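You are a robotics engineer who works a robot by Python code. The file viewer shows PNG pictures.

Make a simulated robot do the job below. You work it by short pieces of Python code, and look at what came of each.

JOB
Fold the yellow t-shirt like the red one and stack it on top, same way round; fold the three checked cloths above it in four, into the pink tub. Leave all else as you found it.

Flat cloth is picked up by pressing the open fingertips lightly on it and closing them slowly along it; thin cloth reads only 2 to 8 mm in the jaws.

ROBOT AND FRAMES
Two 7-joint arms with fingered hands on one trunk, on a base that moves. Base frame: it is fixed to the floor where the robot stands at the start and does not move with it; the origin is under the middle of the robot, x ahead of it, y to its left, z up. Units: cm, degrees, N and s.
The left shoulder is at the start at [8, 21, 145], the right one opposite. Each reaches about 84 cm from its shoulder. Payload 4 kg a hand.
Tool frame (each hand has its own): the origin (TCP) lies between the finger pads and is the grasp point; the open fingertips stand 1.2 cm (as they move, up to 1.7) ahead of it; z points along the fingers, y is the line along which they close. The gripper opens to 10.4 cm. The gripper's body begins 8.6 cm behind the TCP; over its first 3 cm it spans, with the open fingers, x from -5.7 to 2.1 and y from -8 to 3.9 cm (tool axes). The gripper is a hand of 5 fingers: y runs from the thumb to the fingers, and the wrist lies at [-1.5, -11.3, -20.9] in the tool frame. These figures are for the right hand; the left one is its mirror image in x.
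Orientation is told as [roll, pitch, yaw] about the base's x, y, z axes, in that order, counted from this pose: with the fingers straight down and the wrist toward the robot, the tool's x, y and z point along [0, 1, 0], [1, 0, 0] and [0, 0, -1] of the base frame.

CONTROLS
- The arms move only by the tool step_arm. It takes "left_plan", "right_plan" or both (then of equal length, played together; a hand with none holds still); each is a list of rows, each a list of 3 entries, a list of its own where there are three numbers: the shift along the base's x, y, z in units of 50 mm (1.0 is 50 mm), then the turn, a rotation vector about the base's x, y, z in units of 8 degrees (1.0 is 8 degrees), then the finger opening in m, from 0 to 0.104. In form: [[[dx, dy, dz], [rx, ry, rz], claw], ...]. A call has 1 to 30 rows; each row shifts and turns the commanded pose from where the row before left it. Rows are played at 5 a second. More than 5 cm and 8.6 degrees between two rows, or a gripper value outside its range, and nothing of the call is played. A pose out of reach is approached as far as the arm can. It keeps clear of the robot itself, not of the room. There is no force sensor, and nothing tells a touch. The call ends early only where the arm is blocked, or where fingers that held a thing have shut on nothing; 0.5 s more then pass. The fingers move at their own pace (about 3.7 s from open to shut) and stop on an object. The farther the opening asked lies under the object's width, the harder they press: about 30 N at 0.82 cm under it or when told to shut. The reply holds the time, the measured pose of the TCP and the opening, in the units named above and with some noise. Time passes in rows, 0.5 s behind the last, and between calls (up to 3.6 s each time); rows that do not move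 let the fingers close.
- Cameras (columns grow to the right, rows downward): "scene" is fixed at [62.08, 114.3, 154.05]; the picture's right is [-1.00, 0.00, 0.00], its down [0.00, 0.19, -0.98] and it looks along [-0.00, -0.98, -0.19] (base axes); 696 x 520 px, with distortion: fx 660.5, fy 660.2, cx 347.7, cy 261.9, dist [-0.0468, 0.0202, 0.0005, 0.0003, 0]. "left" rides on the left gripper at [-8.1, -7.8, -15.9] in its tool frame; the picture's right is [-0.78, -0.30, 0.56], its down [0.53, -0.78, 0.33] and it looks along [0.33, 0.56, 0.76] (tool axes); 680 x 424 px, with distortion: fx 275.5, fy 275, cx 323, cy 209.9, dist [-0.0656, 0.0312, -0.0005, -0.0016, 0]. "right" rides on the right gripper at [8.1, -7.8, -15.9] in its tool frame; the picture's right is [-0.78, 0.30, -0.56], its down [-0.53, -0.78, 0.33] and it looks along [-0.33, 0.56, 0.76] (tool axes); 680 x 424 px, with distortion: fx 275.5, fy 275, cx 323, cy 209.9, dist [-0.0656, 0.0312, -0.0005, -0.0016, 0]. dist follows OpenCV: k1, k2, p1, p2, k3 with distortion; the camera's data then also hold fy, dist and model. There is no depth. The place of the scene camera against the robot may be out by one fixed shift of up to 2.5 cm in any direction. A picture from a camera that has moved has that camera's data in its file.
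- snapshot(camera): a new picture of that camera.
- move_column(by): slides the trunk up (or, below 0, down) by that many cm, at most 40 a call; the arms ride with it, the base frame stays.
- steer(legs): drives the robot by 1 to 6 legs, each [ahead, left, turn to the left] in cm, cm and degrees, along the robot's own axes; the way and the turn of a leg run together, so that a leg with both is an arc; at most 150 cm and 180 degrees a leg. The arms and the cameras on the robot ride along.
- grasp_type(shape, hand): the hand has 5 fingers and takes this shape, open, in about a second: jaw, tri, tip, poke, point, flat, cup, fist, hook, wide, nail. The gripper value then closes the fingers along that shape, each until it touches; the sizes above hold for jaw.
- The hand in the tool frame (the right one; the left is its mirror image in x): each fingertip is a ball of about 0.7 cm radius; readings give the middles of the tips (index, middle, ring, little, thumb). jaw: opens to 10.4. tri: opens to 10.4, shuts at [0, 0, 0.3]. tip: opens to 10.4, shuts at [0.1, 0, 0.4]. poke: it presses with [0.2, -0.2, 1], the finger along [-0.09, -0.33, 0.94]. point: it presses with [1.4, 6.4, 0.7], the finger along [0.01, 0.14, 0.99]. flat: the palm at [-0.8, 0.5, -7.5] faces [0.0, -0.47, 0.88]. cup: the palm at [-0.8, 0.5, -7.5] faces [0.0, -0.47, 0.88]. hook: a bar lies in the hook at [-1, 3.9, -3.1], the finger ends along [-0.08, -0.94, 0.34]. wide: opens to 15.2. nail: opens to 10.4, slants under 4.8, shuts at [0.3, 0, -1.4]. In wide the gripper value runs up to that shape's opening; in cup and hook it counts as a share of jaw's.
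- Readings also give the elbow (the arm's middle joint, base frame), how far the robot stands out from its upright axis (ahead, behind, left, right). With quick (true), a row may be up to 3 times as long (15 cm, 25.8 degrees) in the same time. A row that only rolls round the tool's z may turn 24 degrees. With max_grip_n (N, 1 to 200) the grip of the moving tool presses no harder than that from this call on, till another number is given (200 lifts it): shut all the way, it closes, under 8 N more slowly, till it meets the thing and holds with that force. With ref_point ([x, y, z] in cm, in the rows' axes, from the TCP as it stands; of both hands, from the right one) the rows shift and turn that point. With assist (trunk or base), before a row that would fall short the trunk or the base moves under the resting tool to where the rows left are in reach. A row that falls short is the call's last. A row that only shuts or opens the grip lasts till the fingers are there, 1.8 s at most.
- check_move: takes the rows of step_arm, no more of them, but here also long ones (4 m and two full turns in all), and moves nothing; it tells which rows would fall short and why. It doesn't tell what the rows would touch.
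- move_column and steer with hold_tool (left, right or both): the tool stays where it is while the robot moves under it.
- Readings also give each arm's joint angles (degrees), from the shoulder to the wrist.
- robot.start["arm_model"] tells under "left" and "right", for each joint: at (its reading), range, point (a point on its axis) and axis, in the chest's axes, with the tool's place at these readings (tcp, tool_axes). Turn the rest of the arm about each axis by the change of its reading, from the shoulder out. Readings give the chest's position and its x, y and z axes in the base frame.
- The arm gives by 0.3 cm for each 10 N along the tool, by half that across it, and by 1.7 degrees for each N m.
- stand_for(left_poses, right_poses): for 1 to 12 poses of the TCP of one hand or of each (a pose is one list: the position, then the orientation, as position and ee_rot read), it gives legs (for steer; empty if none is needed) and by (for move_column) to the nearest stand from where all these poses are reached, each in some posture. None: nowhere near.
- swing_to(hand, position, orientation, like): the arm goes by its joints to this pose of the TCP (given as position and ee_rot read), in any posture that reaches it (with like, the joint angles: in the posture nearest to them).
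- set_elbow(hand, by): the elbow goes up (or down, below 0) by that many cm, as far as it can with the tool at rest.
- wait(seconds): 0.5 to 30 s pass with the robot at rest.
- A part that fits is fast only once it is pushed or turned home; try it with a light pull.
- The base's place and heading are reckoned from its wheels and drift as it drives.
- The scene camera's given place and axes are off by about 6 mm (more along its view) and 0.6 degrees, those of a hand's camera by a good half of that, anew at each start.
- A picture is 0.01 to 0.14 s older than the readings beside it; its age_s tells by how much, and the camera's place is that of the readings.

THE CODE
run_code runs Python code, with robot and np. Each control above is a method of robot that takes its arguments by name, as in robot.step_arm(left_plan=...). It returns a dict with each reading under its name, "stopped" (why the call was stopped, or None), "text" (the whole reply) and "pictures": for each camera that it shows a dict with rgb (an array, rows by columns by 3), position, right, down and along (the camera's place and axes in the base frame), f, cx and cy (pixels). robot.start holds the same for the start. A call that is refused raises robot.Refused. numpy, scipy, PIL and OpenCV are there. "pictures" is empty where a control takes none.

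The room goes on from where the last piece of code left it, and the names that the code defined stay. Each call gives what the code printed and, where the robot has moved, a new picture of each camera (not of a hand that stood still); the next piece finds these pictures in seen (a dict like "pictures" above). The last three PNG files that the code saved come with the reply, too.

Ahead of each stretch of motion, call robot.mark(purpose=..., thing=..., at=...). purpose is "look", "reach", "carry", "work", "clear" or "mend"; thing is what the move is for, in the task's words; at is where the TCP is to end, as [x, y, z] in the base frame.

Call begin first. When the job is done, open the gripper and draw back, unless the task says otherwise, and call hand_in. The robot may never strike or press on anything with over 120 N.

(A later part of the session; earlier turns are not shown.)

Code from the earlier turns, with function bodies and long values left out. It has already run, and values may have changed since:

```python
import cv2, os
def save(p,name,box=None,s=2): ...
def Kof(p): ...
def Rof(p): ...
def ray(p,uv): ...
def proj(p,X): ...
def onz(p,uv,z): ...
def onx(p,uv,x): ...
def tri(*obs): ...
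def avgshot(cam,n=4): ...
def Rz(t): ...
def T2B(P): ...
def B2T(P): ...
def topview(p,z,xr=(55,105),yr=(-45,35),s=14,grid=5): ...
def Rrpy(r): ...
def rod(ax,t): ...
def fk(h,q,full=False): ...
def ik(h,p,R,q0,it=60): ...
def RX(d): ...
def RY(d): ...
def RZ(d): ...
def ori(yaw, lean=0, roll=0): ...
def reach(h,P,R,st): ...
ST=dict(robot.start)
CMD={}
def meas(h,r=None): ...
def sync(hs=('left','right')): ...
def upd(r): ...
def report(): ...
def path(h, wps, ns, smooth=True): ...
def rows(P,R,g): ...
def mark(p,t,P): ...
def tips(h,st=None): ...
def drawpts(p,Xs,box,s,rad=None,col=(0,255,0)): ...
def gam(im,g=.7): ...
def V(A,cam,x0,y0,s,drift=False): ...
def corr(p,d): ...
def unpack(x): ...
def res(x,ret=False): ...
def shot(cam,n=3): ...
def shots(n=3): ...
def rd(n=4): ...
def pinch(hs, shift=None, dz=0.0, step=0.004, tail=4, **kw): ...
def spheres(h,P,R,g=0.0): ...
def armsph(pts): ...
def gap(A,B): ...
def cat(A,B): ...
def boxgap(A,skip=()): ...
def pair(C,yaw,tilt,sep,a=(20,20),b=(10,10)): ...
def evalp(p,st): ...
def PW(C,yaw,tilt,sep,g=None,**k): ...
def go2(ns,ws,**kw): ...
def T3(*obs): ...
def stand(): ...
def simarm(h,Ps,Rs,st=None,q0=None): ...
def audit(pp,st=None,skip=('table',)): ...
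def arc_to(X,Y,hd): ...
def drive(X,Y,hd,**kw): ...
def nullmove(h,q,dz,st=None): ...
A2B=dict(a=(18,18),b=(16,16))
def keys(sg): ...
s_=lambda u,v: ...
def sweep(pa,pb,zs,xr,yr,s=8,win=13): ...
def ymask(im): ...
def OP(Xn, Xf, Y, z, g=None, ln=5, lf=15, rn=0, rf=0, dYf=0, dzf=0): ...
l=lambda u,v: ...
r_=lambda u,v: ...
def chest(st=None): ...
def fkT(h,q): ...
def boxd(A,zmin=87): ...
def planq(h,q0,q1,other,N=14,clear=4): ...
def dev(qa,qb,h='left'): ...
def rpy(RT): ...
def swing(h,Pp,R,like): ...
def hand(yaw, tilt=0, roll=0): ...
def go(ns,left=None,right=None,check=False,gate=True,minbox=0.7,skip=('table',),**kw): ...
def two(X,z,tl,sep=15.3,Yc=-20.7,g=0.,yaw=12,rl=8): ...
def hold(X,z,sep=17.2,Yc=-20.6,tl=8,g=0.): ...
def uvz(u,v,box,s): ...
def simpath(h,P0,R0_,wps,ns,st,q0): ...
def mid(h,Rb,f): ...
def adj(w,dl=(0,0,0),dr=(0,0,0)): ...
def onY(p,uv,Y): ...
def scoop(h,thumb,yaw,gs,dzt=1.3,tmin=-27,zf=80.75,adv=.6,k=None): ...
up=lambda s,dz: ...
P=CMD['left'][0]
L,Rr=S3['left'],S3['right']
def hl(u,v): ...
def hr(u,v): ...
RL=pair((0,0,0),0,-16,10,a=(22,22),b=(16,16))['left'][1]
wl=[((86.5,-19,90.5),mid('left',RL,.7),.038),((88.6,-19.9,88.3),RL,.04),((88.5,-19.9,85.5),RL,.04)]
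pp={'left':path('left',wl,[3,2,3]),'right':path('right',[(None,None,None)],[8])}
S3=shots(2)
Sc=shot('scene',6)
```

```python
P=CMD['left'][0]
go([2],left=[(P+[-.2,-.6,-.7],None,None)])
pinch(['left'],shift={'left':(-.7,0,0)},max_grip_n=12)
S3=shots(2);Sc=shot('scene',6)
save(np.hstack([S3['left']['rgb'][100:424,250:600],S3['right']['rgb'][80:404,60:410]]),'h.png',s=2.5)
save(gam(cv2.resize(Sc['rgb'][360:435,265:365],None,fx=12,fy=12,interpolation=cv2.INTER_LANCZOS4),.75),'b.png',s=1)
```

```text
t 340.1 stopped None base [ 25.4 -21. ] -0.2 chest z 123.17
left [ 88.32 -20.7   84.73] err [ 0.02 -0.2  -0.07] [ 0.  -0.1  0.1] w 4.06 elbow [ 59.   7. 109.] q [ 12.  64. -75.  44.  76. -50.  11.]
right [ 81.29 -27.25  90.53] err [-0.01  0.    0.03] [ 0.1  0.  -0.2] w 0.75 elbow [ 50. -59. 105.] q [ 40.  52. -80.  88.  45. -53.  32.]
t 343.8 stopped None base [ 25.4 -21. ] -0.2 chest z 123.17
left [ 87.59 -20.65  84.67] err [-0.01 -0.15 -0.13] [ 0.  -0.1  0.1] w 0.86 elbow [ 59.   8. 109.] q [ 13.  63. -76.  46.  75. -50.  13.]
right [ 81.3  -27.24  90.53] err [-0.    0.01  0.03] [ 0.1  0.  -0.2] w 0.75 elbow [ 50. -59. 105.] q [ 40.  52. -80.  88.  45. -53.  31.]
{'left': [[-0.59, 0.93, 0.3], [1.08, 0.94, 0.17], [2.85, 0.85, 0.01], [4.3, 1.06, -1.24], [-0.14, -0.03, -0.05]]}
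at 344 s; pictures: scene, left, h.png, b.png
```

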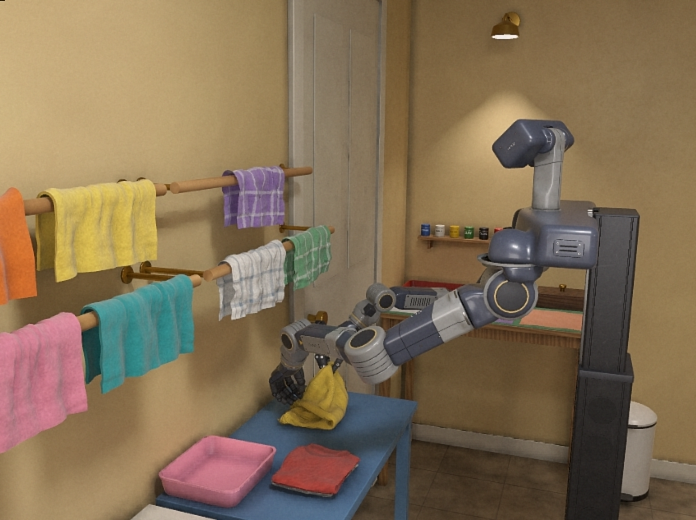

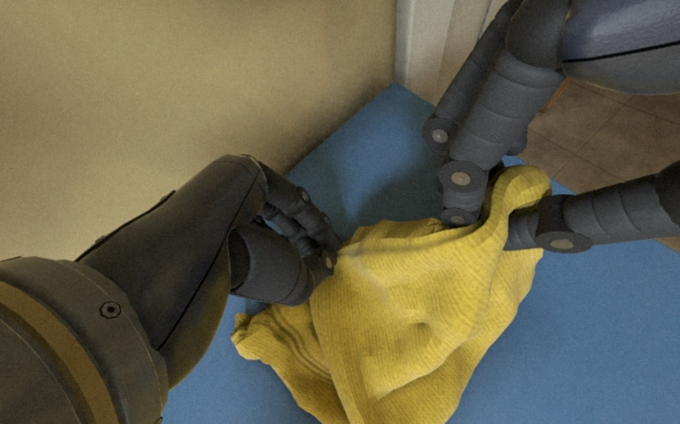

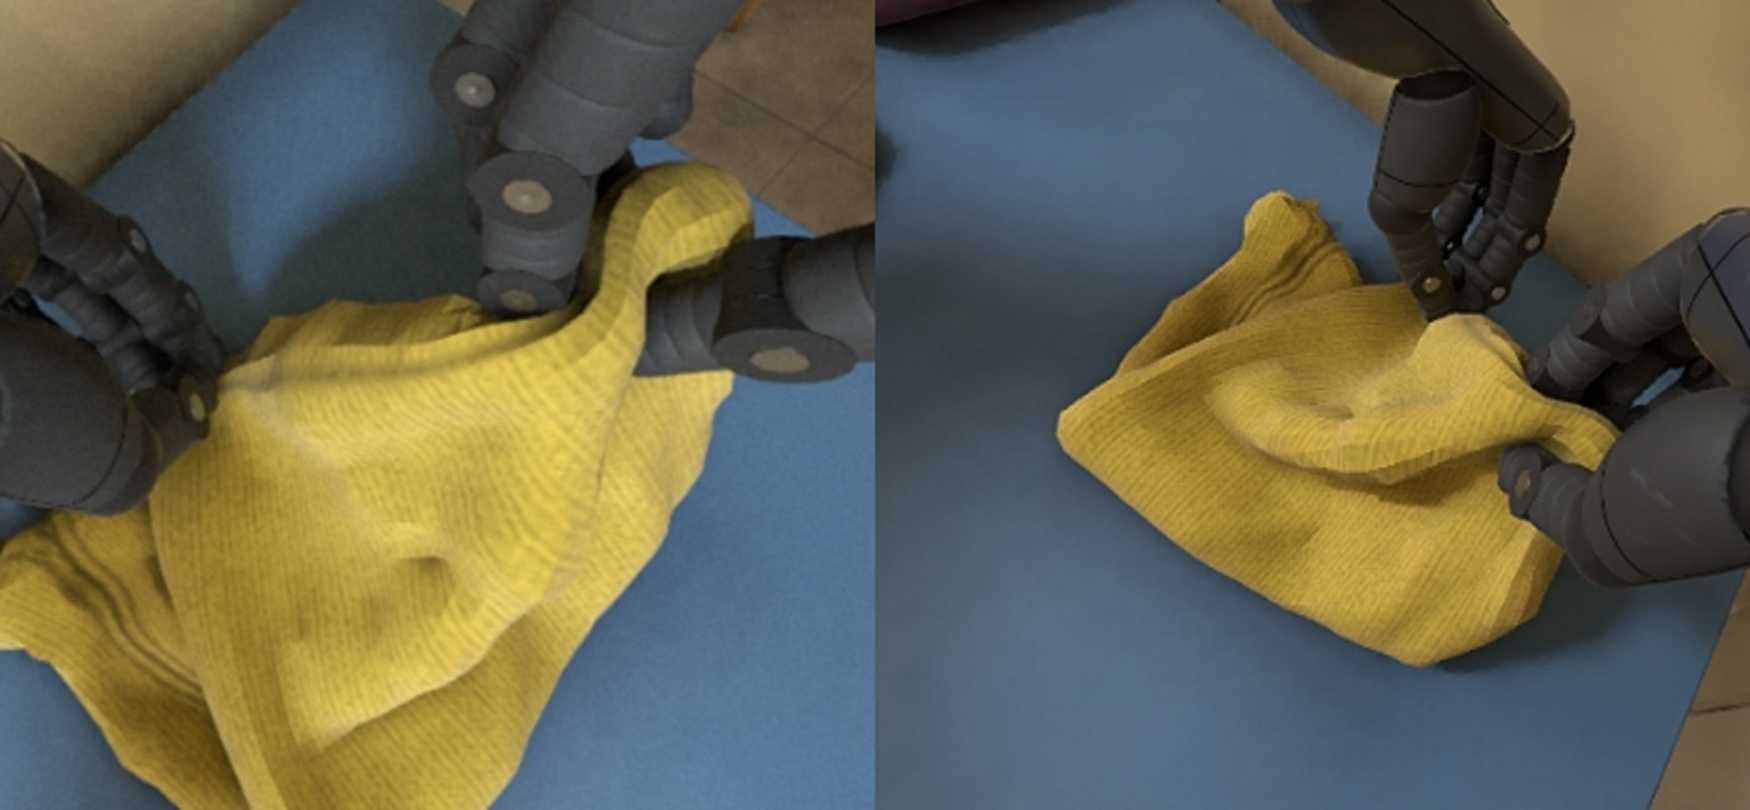

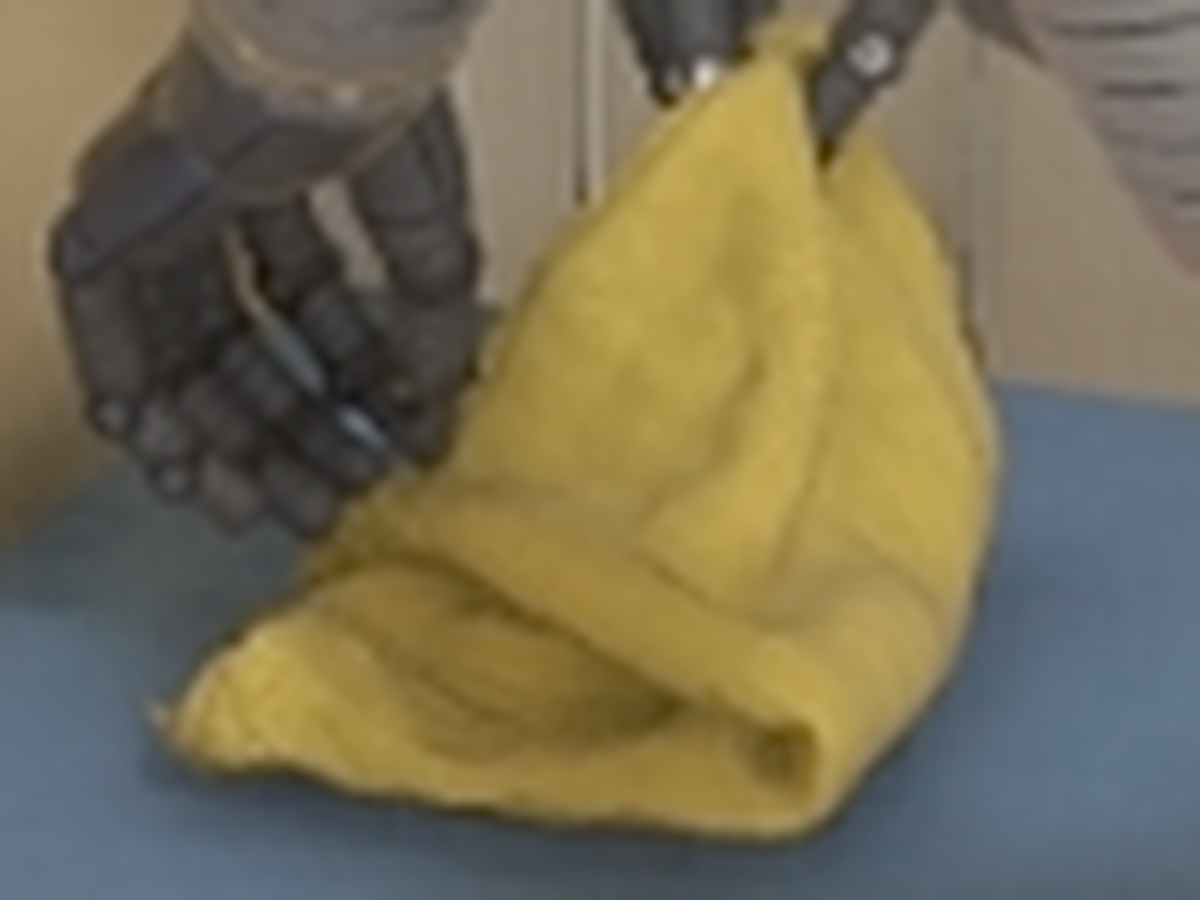

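```python
P=CMD['left'][0]
try: go([3],left=[(P+[-1.2,1.0,3.0],None,0.)])
except RuntimeError as e: print(e);sync()
print(ST['left_fingertips'])
S3=shots(2);Sc=shot('scene',6)
save(np.hstack([S3['left']['rgb'][100:424,250:600],S3['right']['rgb'][80:404,60:410]]),'h.png',s=2.5)
save(gam(cv2.resize(Sc['rgb'][360:435,265:365],None,fx=12,fy=12,interpolation=cv2.INTER_LANCZOS4),.75),'b.png',s=1)
```

```text
t 344.9 stopped None base [ 25.4 -21. ] -0.2 chest z 123.17
left [ 86.42 -19.62  87.69] err [ 0.02 -0.12 -0.11] [ 0.  -0.1  0.1] w 0.0 elbow [ 58.  10. 110.] q [ 18.  64. -76.  55.  73. -54.  18.]
right [ 81.3  -27.23  90.53] err [-0.    0.02  0.03] [ 0.1  0.  -0.2] w 0.75 elbow [ 50. -59. 105.] q [ 40.  52. -80.  88.  45. -53.  31.]
[[-0.63, 0.8, 0.54], [1.07, 0.84, 0.44], [2.81, 0.33, 0.0], [4.18, 0.55, -1.17], [-0.09, -0.44, 0.29]]
at 345 s; pictures: scene, left, h.png, b.png
```

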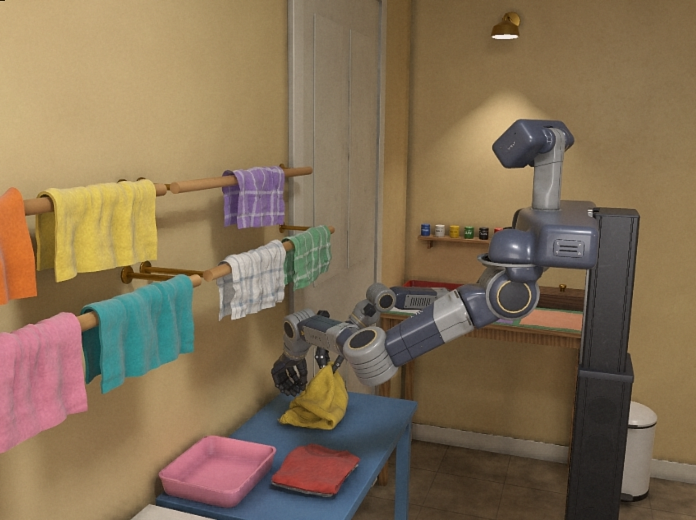

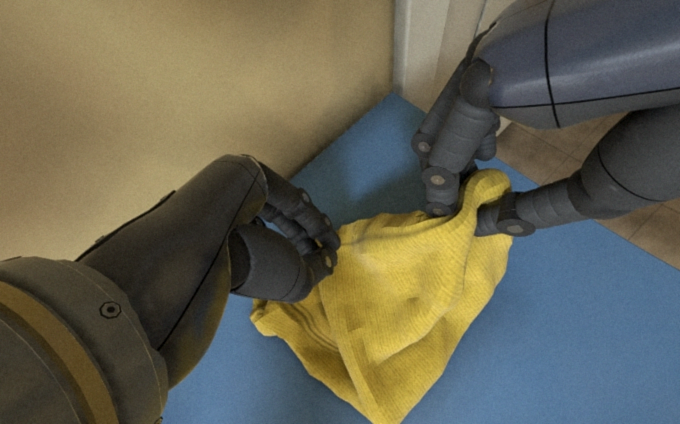

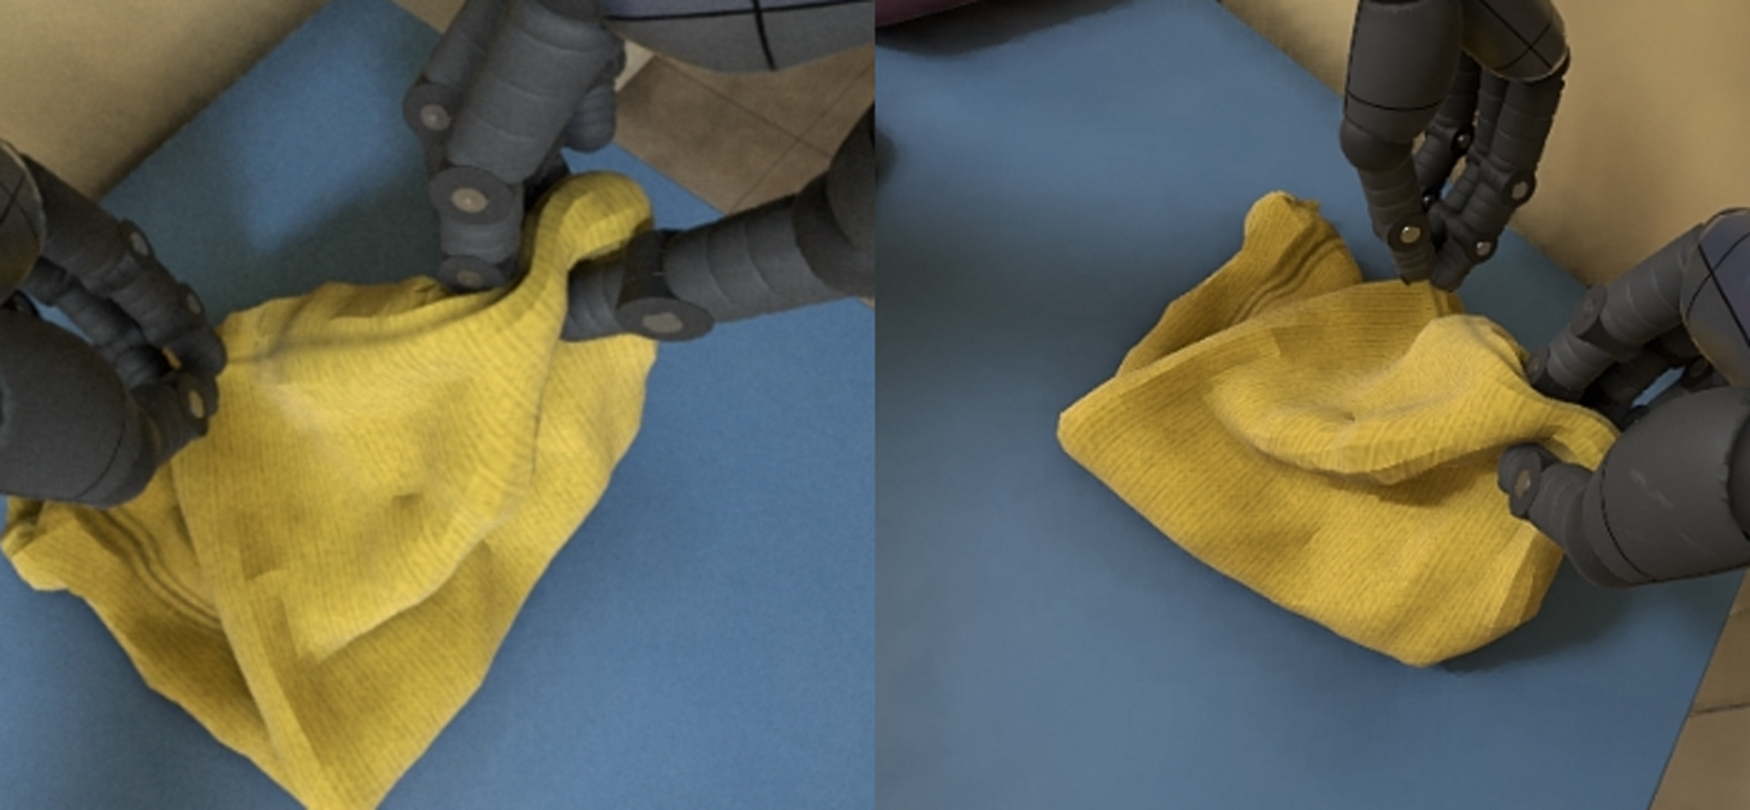

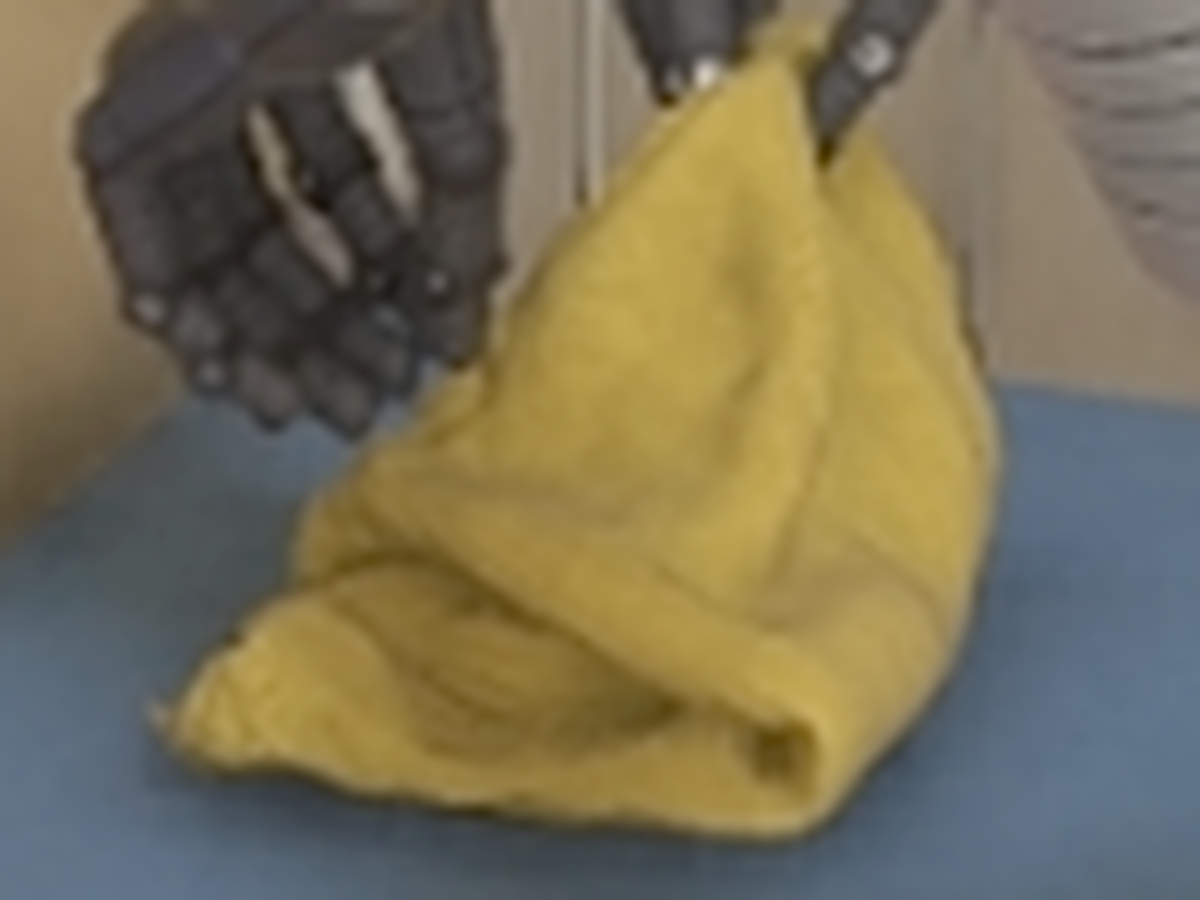

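```python
w=PW((75.0,-22.15,92),0,6,10.2,0.,**A2B)
wr=[((78,-27.0,92.0),mid('right',w['right'][1],.5),0.),((74.0,-26.6,92.0),w['right'][1],0.)]
wl=[((85.5,-16,90.5),mid('left',w['left'][1],.4),.02),((82.5,-13,91.5),w['left'][1],.04)]
pp={'left':path('left',wl,[3,4]),'right':path('right',wr,[3,4])};audit(pp)
go([3,4],left=wl,right=wr)
S3=shots(2);Sc=shot('scene',6)
save(np.hstack([S3['left']['rgb'],S3['right']['rgb']]),'h.png',s=1.3)
save(gam(cv2.resize(Sc['rgb'][355:435,270:370],None,fx=12,fy=12,interpolation=cv2.INTER_LANCZOS4),.75),'b.png',s=1)
```

```text
left ik err 0.00 margin 53 box (np.float64(3.1), 'green') arm-table (np.float64(5.1), 'white') q [ 45.  54. -85.  90.  44. -46.  31.]
right ik err 0.00 margin 39 box (np.float64(10.8), 'green') arm-table (np.float64(15.0), 'green') q [ 54.  42. -89. 108.  29. -57.  36.]
arms gap 7.0
t 347.0 stopped None base [ 25.4 -21. ] -0.2 chest z 123.21
left [ 82.53 -13.09  91.36] err [ 0.03 -0.09 -0.14] [-0.   0.1 -0.1] w 3.98 elbow [ 49.  19. 107.] q [ 45.  57. -87.  90.  44. -44.  34.]
right [ 74.04 -26.58  91.96] err [ 0.04  0.02 -0.04] [0.1 0.5 0.1] w 0.75 elbow [ 44. -60. 101.] q [ 54.  43. -89. 108.  30. -56.  37.]
at 347 s; pictures: scene, right, left, h.png, b.png
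```

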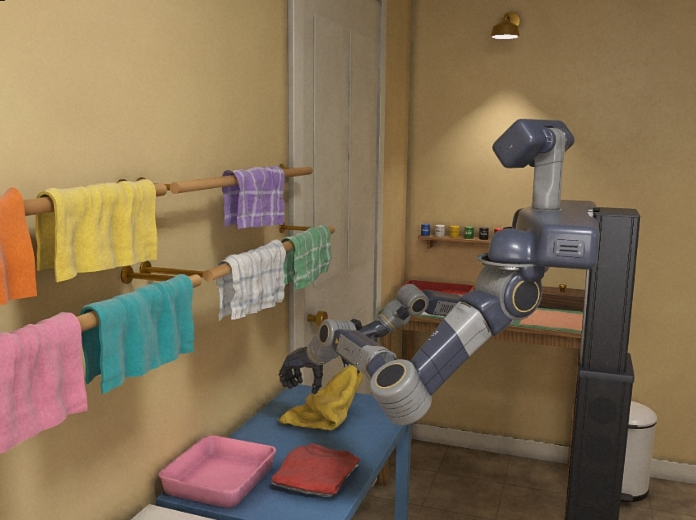

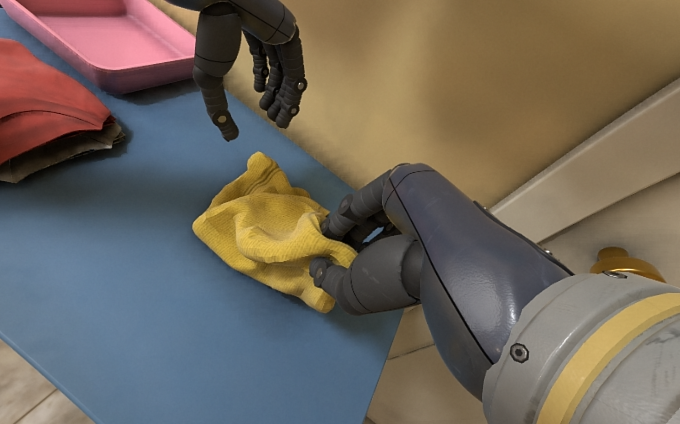

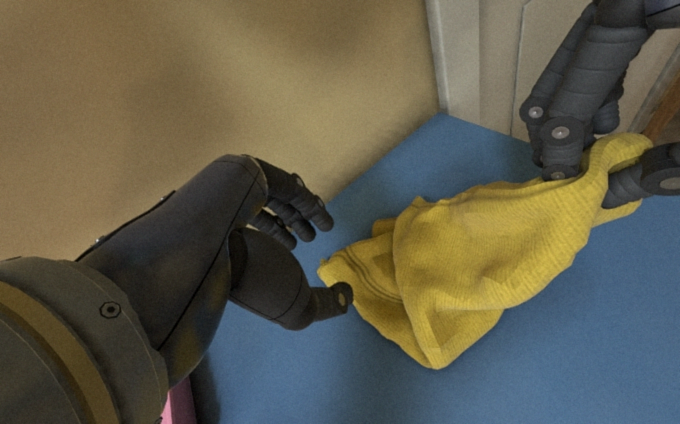

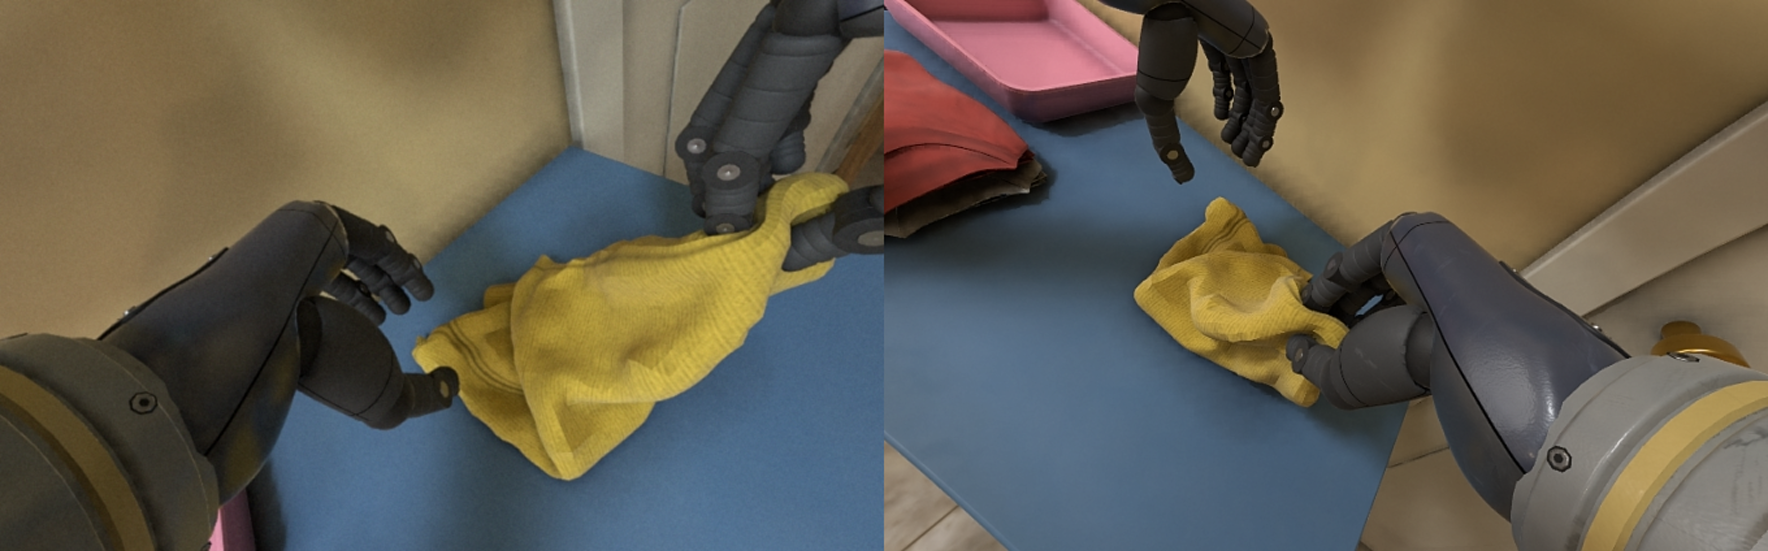

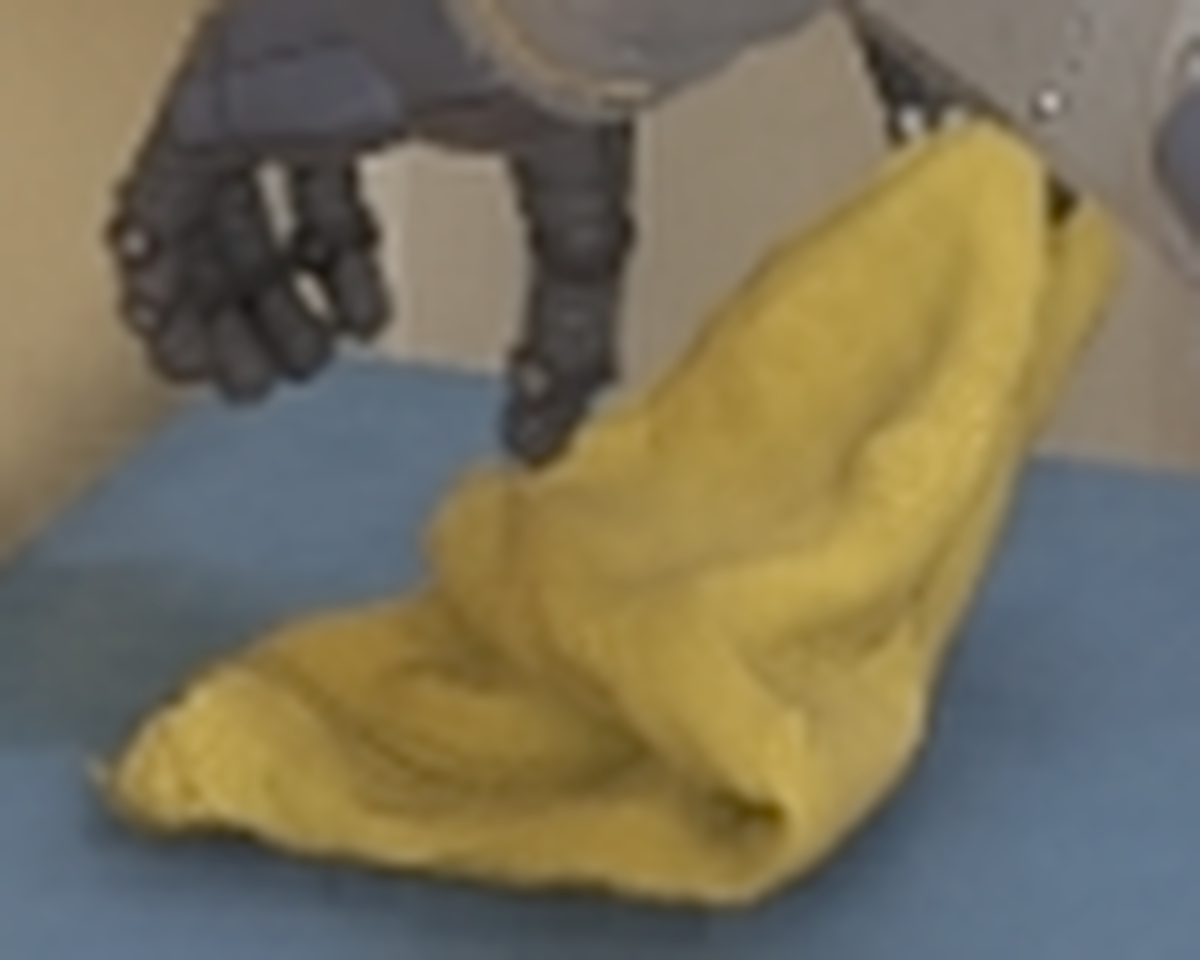

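```python
S3=shots(4);L,Rr=S3['left'],S3['right']
save(Rr['rgb'],'c.png',box=(180,140,360,320),s=6)
save(L['rgb'],'a.png',box=(305,165,545,380),s=5)
print(B2T(L['position']),B2T(Rr['position']))
```

```text
[ 70.56688017 -13.75218691 107.01870925] [ 62.14221809 -25.67612383 108.08540829]
at 347 s; pictures: c.png, a.png
```

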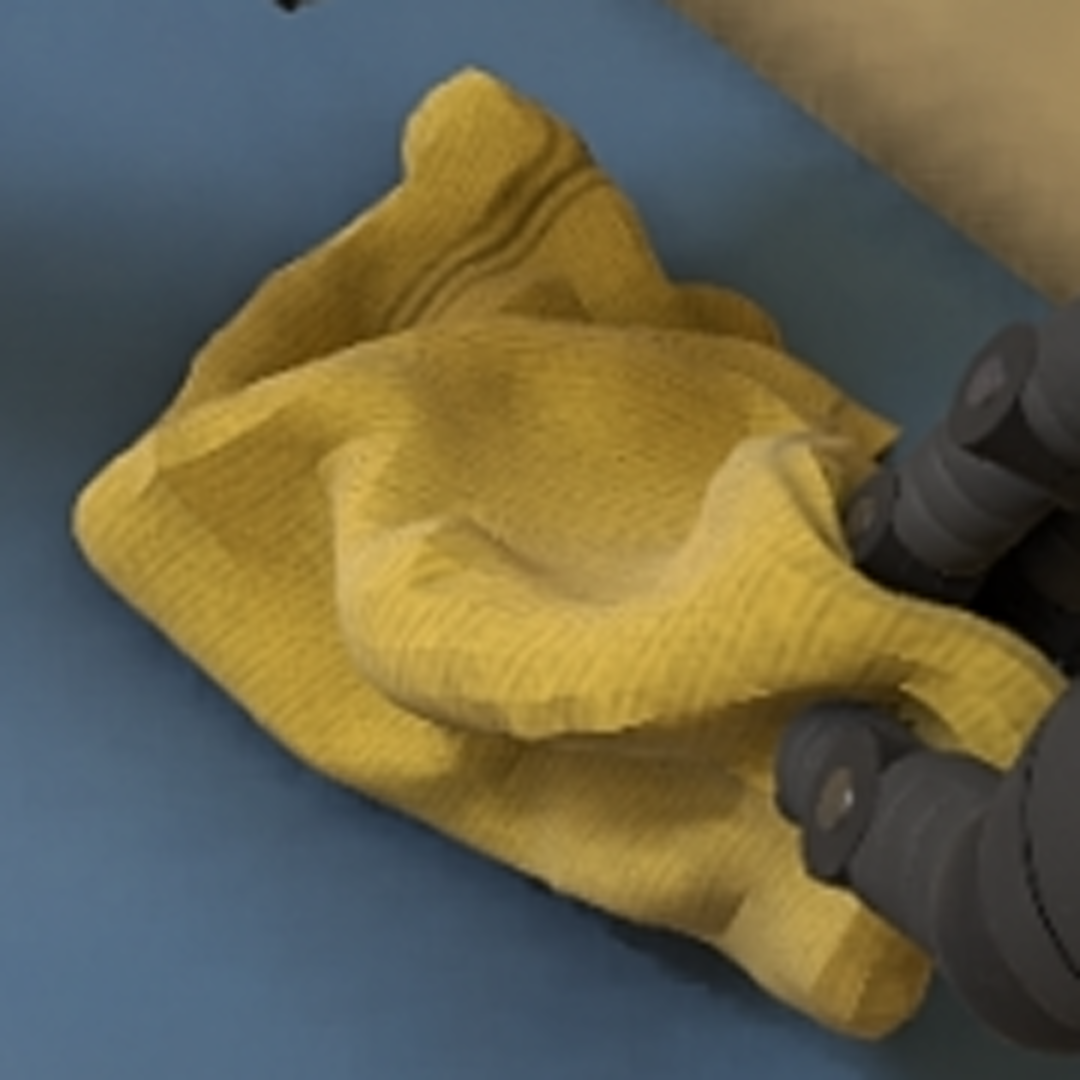

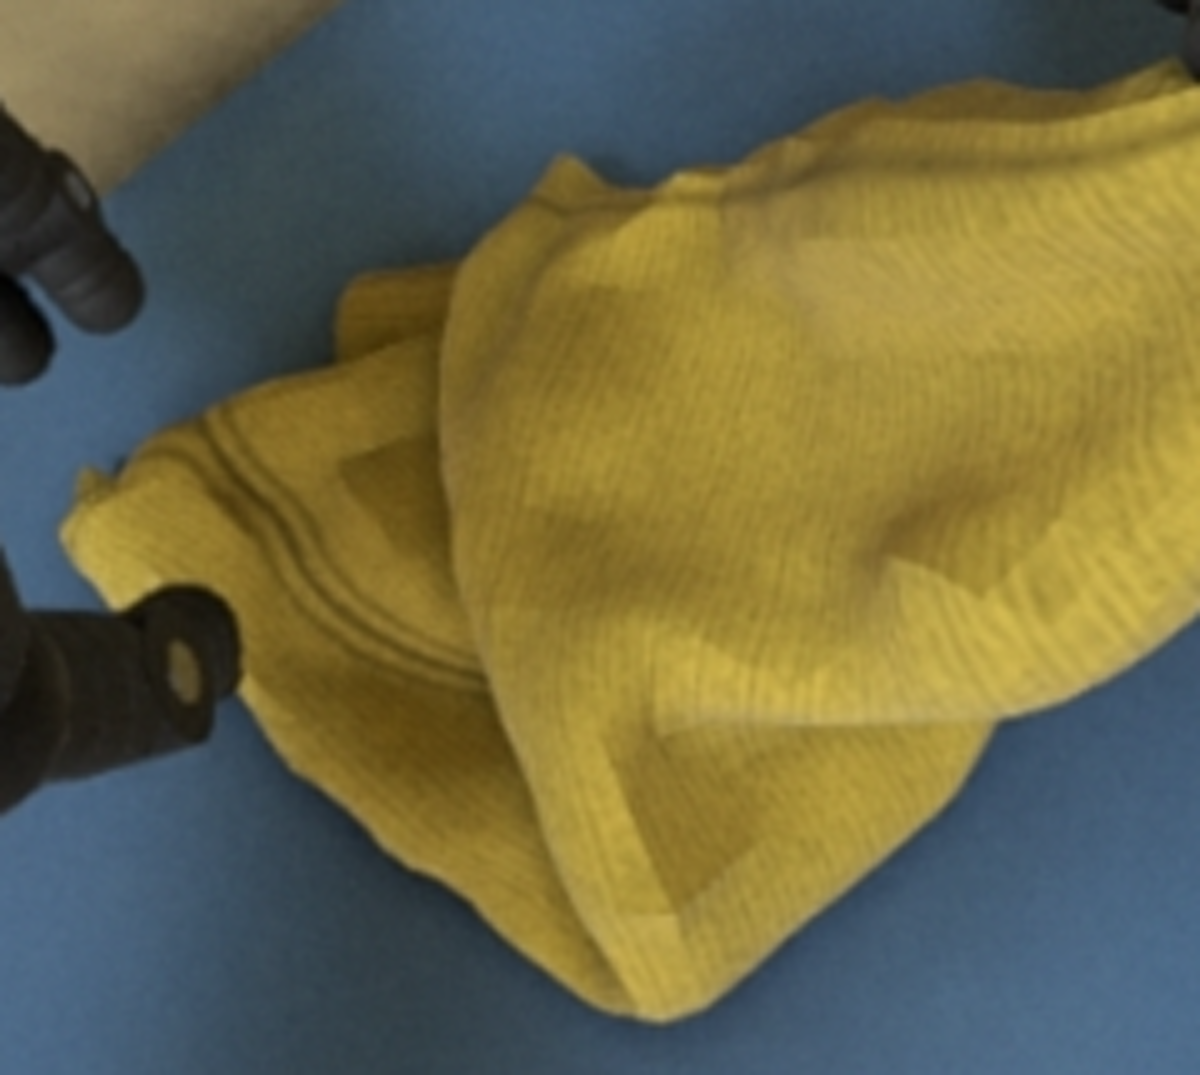

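```python
la=lambda u,v:uvz(u,v,(305,165),5);ra=lambda u,v:uvz(u,v,(180,140),6);sa=lambda u,v:uvz(u,v,(270,355),12)
print('corner',T3((L,la(565,155)),(Rr,ra(900,430))))
print('stitch',T3((L,la(535,200)),(Rr,ra(845,400))))
print('shoulder+',T3((L,la(65,535)),(Rr,ra(470,72))))
print('foldc',T3((L,la(655,1015)),(Rr,ra(78,515))))
print('armhole top',T3((L,la(215,410)),(Rr,ra(600,175))))
print('-Y bit',T3((L,la(345,285)),(Rr,ra(735,290))))
# edge curve by epipolar match
ER=np.array([(900,430),(840,385),(775,345),(690,328),(600,322),(520,314),(430,325),(350,350),(260,380),(170,420)],float)
from scipy.interpolate import interp1d
ERf=interp1d(np.arange(len(ER)),ER,axis=0)(np.linspace(0,len(ER)-1,200))
for uv in [(500,228),(455,280),(440,400),(455,550),(490,680),(540,830)]:
    c=[T3((L,la(*uv)),(Rr,ra(*e))) for e in ERf];i=int(np.argmin([x[1][0] for x in c]));print(uv,c[i])
```

```text
corner (array([ 86.1, -23.9,  84.4]), [0.01, 0.01])
stitch (array([ 85.6, -22.7,  84.6]), [0.01, 0.01])
shoulder+ (array([ 87.9, -11.1,  82.9]), [0.04, 0.04])
foldc (array([ 74.4, -14.2,  81.9]), [0.04, 0.04])
armhole top (array([ 87.5, -15.2,  83.4]), [0.03, 0.03])
-Y bit (array([ 87.9, -19.1,  83. ]), [0.19, 0.19])
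(500, 228) (array([ 85.6, -21.7,  84.7]), [0.01, 0.01])
(455, 280) (array([ 85.7, -20.4,  84.2]), [0.02, 0.02])
(440, 400) (array([ 83.8, -18.5,  84.2]), [0.02, 0.02])
(455, 550) (array([ 81.2, -16.6,  84.6]), [0.01, 0.01])
(490, 680) (array([ 79.2, -15.6,  84.2]), [0.01, 0.01])
(540, 830) (array([ 77.1, -14.6,  83.6]), [0.01, 0.01])
at 347 s; pictures: none, as the robot has not moved
```

```python
mark('mend','yellow t-shirt hem',(64.5,-26,82.3))
Rr1=pair((0,0,0),0,10,10,**A2B)['right'][1]
wr=[((68.5,-25.5,90.0),Rr1,0.),((64.8,-25,85.5),Rr1,0.)]
wl=[((80,-12.5,92.5),None,.04),((77,-12,93),None,.04)]
pp={'left':path('left',wl,[4,4]),'right':path('right',wr,[4,4])};audit(pp)
go([4,4],right=wr)
S3=shots(3);Sc=shot('scene',6)
save(np.hstack([S3['left']['rgb'],S3['right']['rgb']]),'h.png',s=1.3)
save(gam(cv2.resize(Sc['rgb'][365:445,270:410],None,fx=9,fy=9,interpolation=cv2.INTER_LANCZOS4),.75),'b.png',s=1)
save(np.hstack([topview(S3[h],82,xr=(60,97),yr=(-35,-5),s=24) for h in ('left','right')]),'t.png',s=1)
```

```text
left ik err 0.00 margin 43 box (np.float64(9.7), 'white') arm-table (np.float64(12.8), 'white') q [ 56.  52. -90. 104.  40. -51.  35.]
right ik err 0.00 margin 19 box (np.float64(15.9), 'green') arm-table (np.float64(20.6), 'table') q [  79.   36. -128.  116.   -1.  -45.   53.]
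arms gap 9.8
t 349.2 stopped None base [ 25.4 -21. ] -0.2 chest z 123.13
left [ 82.52 -13.08  91.4 ] err [ 0.02 -0.08 -0.1 ] [-0.   0.1 -0.1] w 3.98 elbow [ 50.  19. 107.] q [ 45.  57. -87.  90.  45. -44.  34.]
right [ 64.8  -24.96  85.52] err [-0.    0.04  0.02] [ 0.2  0.3 -0.2] w 0.75 elbow [ 34. -60.  99.] q [  83.   34. -128.  116.    1.  -45.   47.]
at 350 s; pictures: scene, right, h.png, b.png, t.png
```

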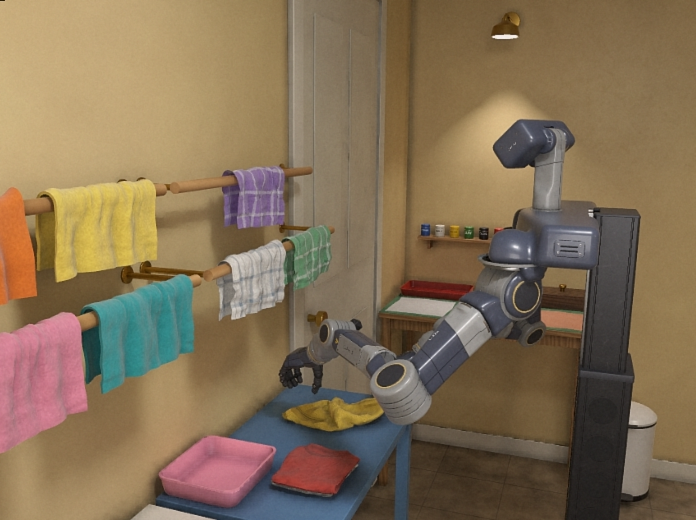

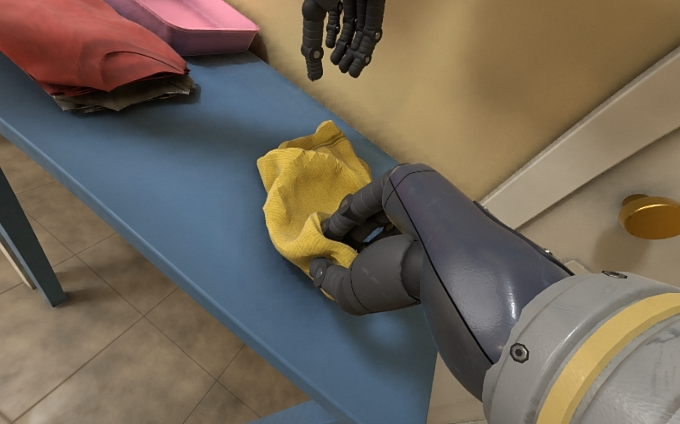

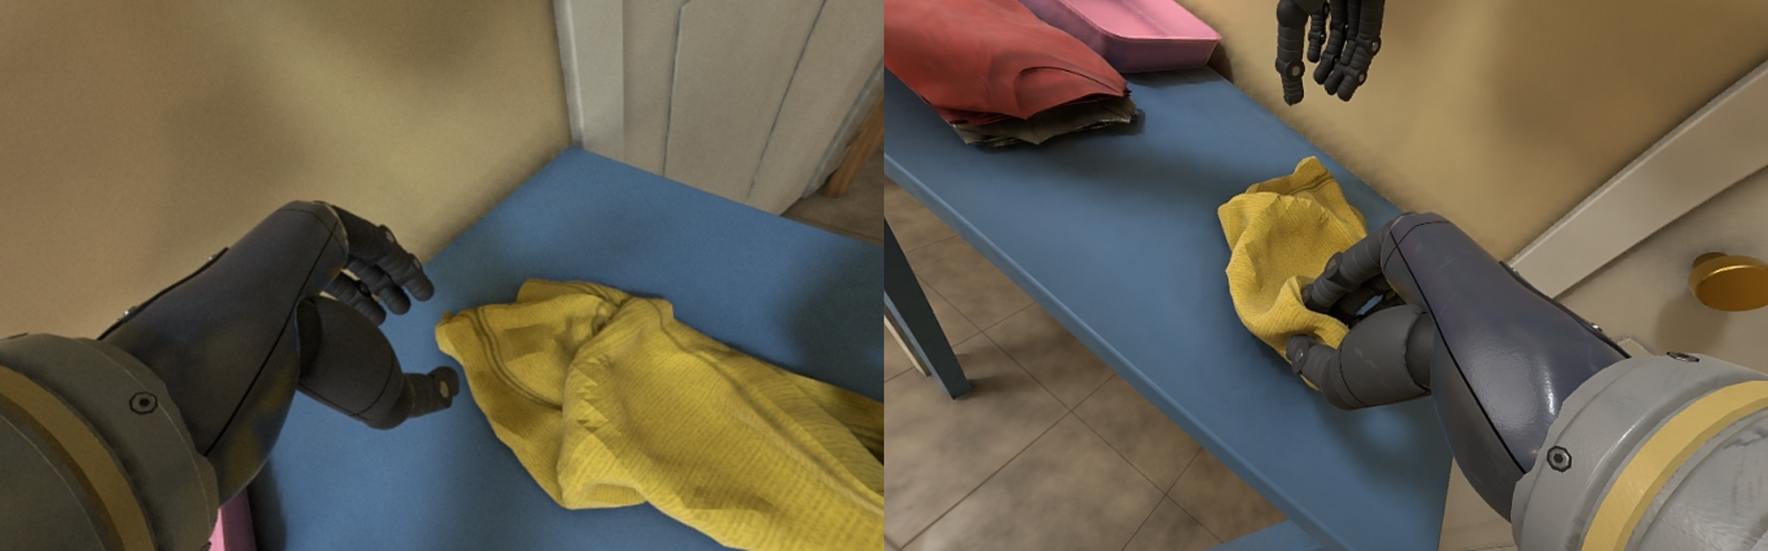

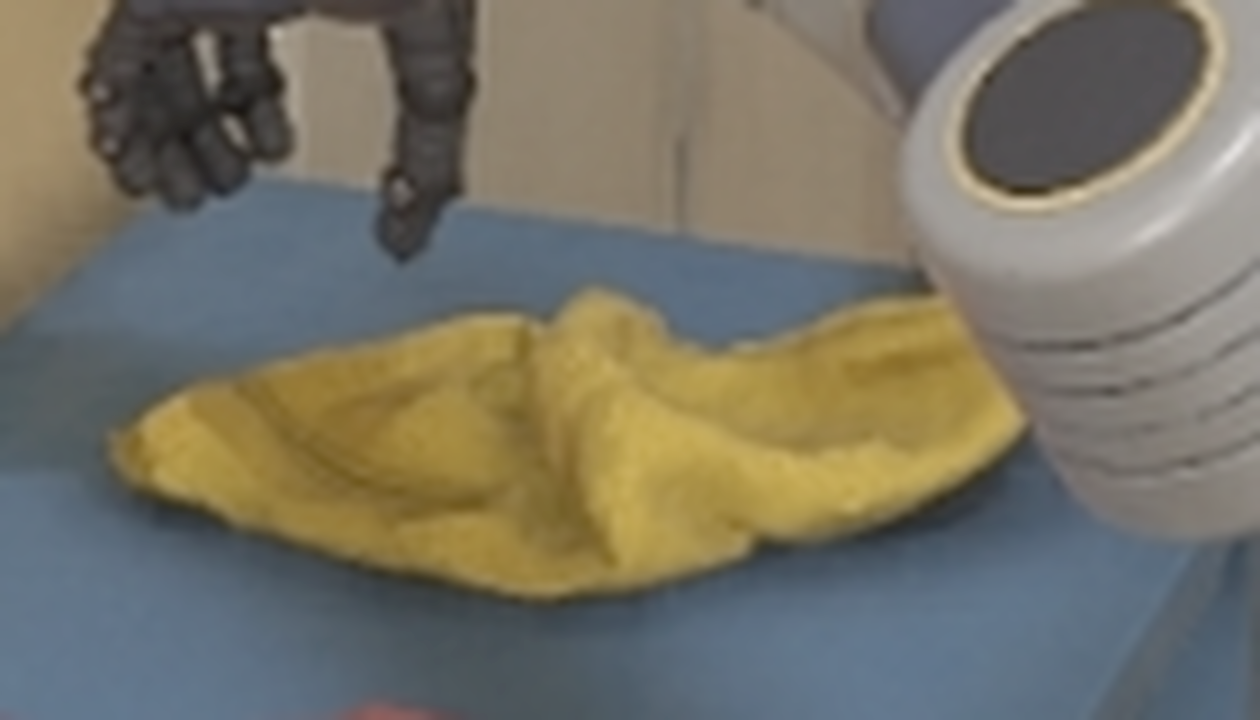

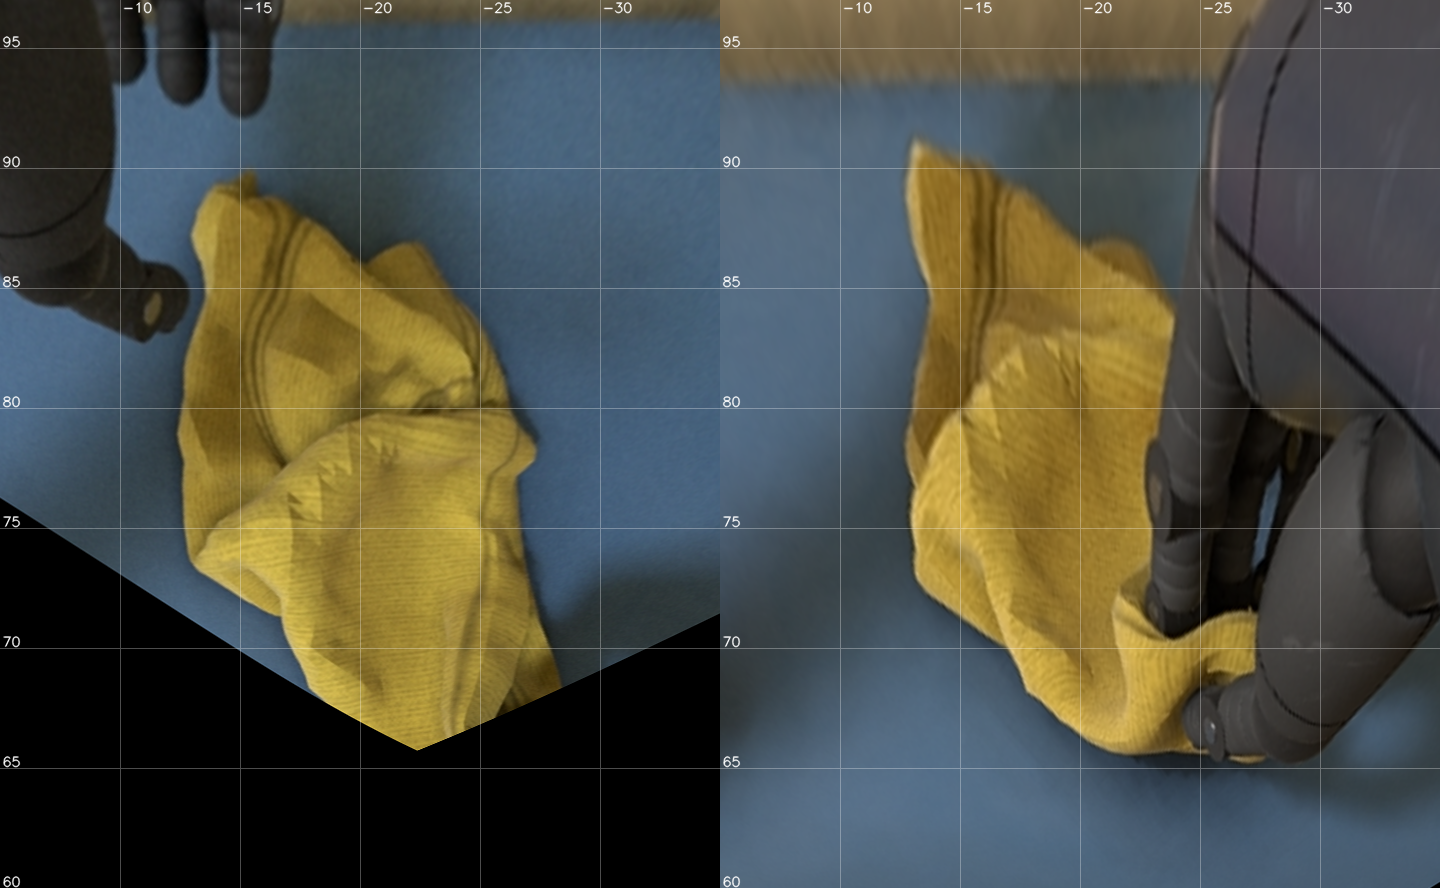

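```python
L=S3['left']
save(L['rgb'],'a.png',box=(400,190,600,400),s=5)
sb=lambda u,v:uvz(u,v,(270,365),9)
for uv in [(595,288),(545,330),(590,365),(655,320),(520,318)]:
    print(uv,[onY(Sc,sb(*uv),Y) for Y in (-20,-23,-26)])
RL=pair((0,0,0),0,-3,10,a=(25,25),b=(14,14))['left'][1]
print(evalp({'left':(np.array([78.3,-23.6,84]),RL),'right':(np.array([64.5,-26.5,82.6]),Rr1)},stand()),evalp({'left':(np.array([78.3,-23.6,84]),RL),'right':CMD['right']},stand()))
```

```text
(595, 288) [array([ 77.7, -20. ,  86.3]), array([ 78.8, -23. ,  85. ]), array([ 80. , -26. ,  83.6])]
(545, 330) [array([ 79.2, -20. ,  84.8]), array([ 80.4, -23. ,  83.4]), array([ 81.6, -26. ,  82. ])]
(590, 365) [array([ 77.8, -20. ,  83.9]), array([ 79. , -23. ,  82.5]), array([ 80.1, -26. ,  81.2])]
(655, 320) [array([ 75.8, -20. ,  85.6]), array([ 76.9, -23. ,  84.3]), array([ 78.1, -26. ,  82.9])]
(520, 318) [array([ 80. , -20. ,  85.1]), array([ 81.2, -23. ,  83.7]), array([ 82.4, -26. ,  82.3])]
(63, 35, np.float64(8.2), (np.float64(14.4), 'green')) (63, 20, np.float64(5.3), (np.float64(14.4), 'green'))
at 350 s; pictures: a.png
```

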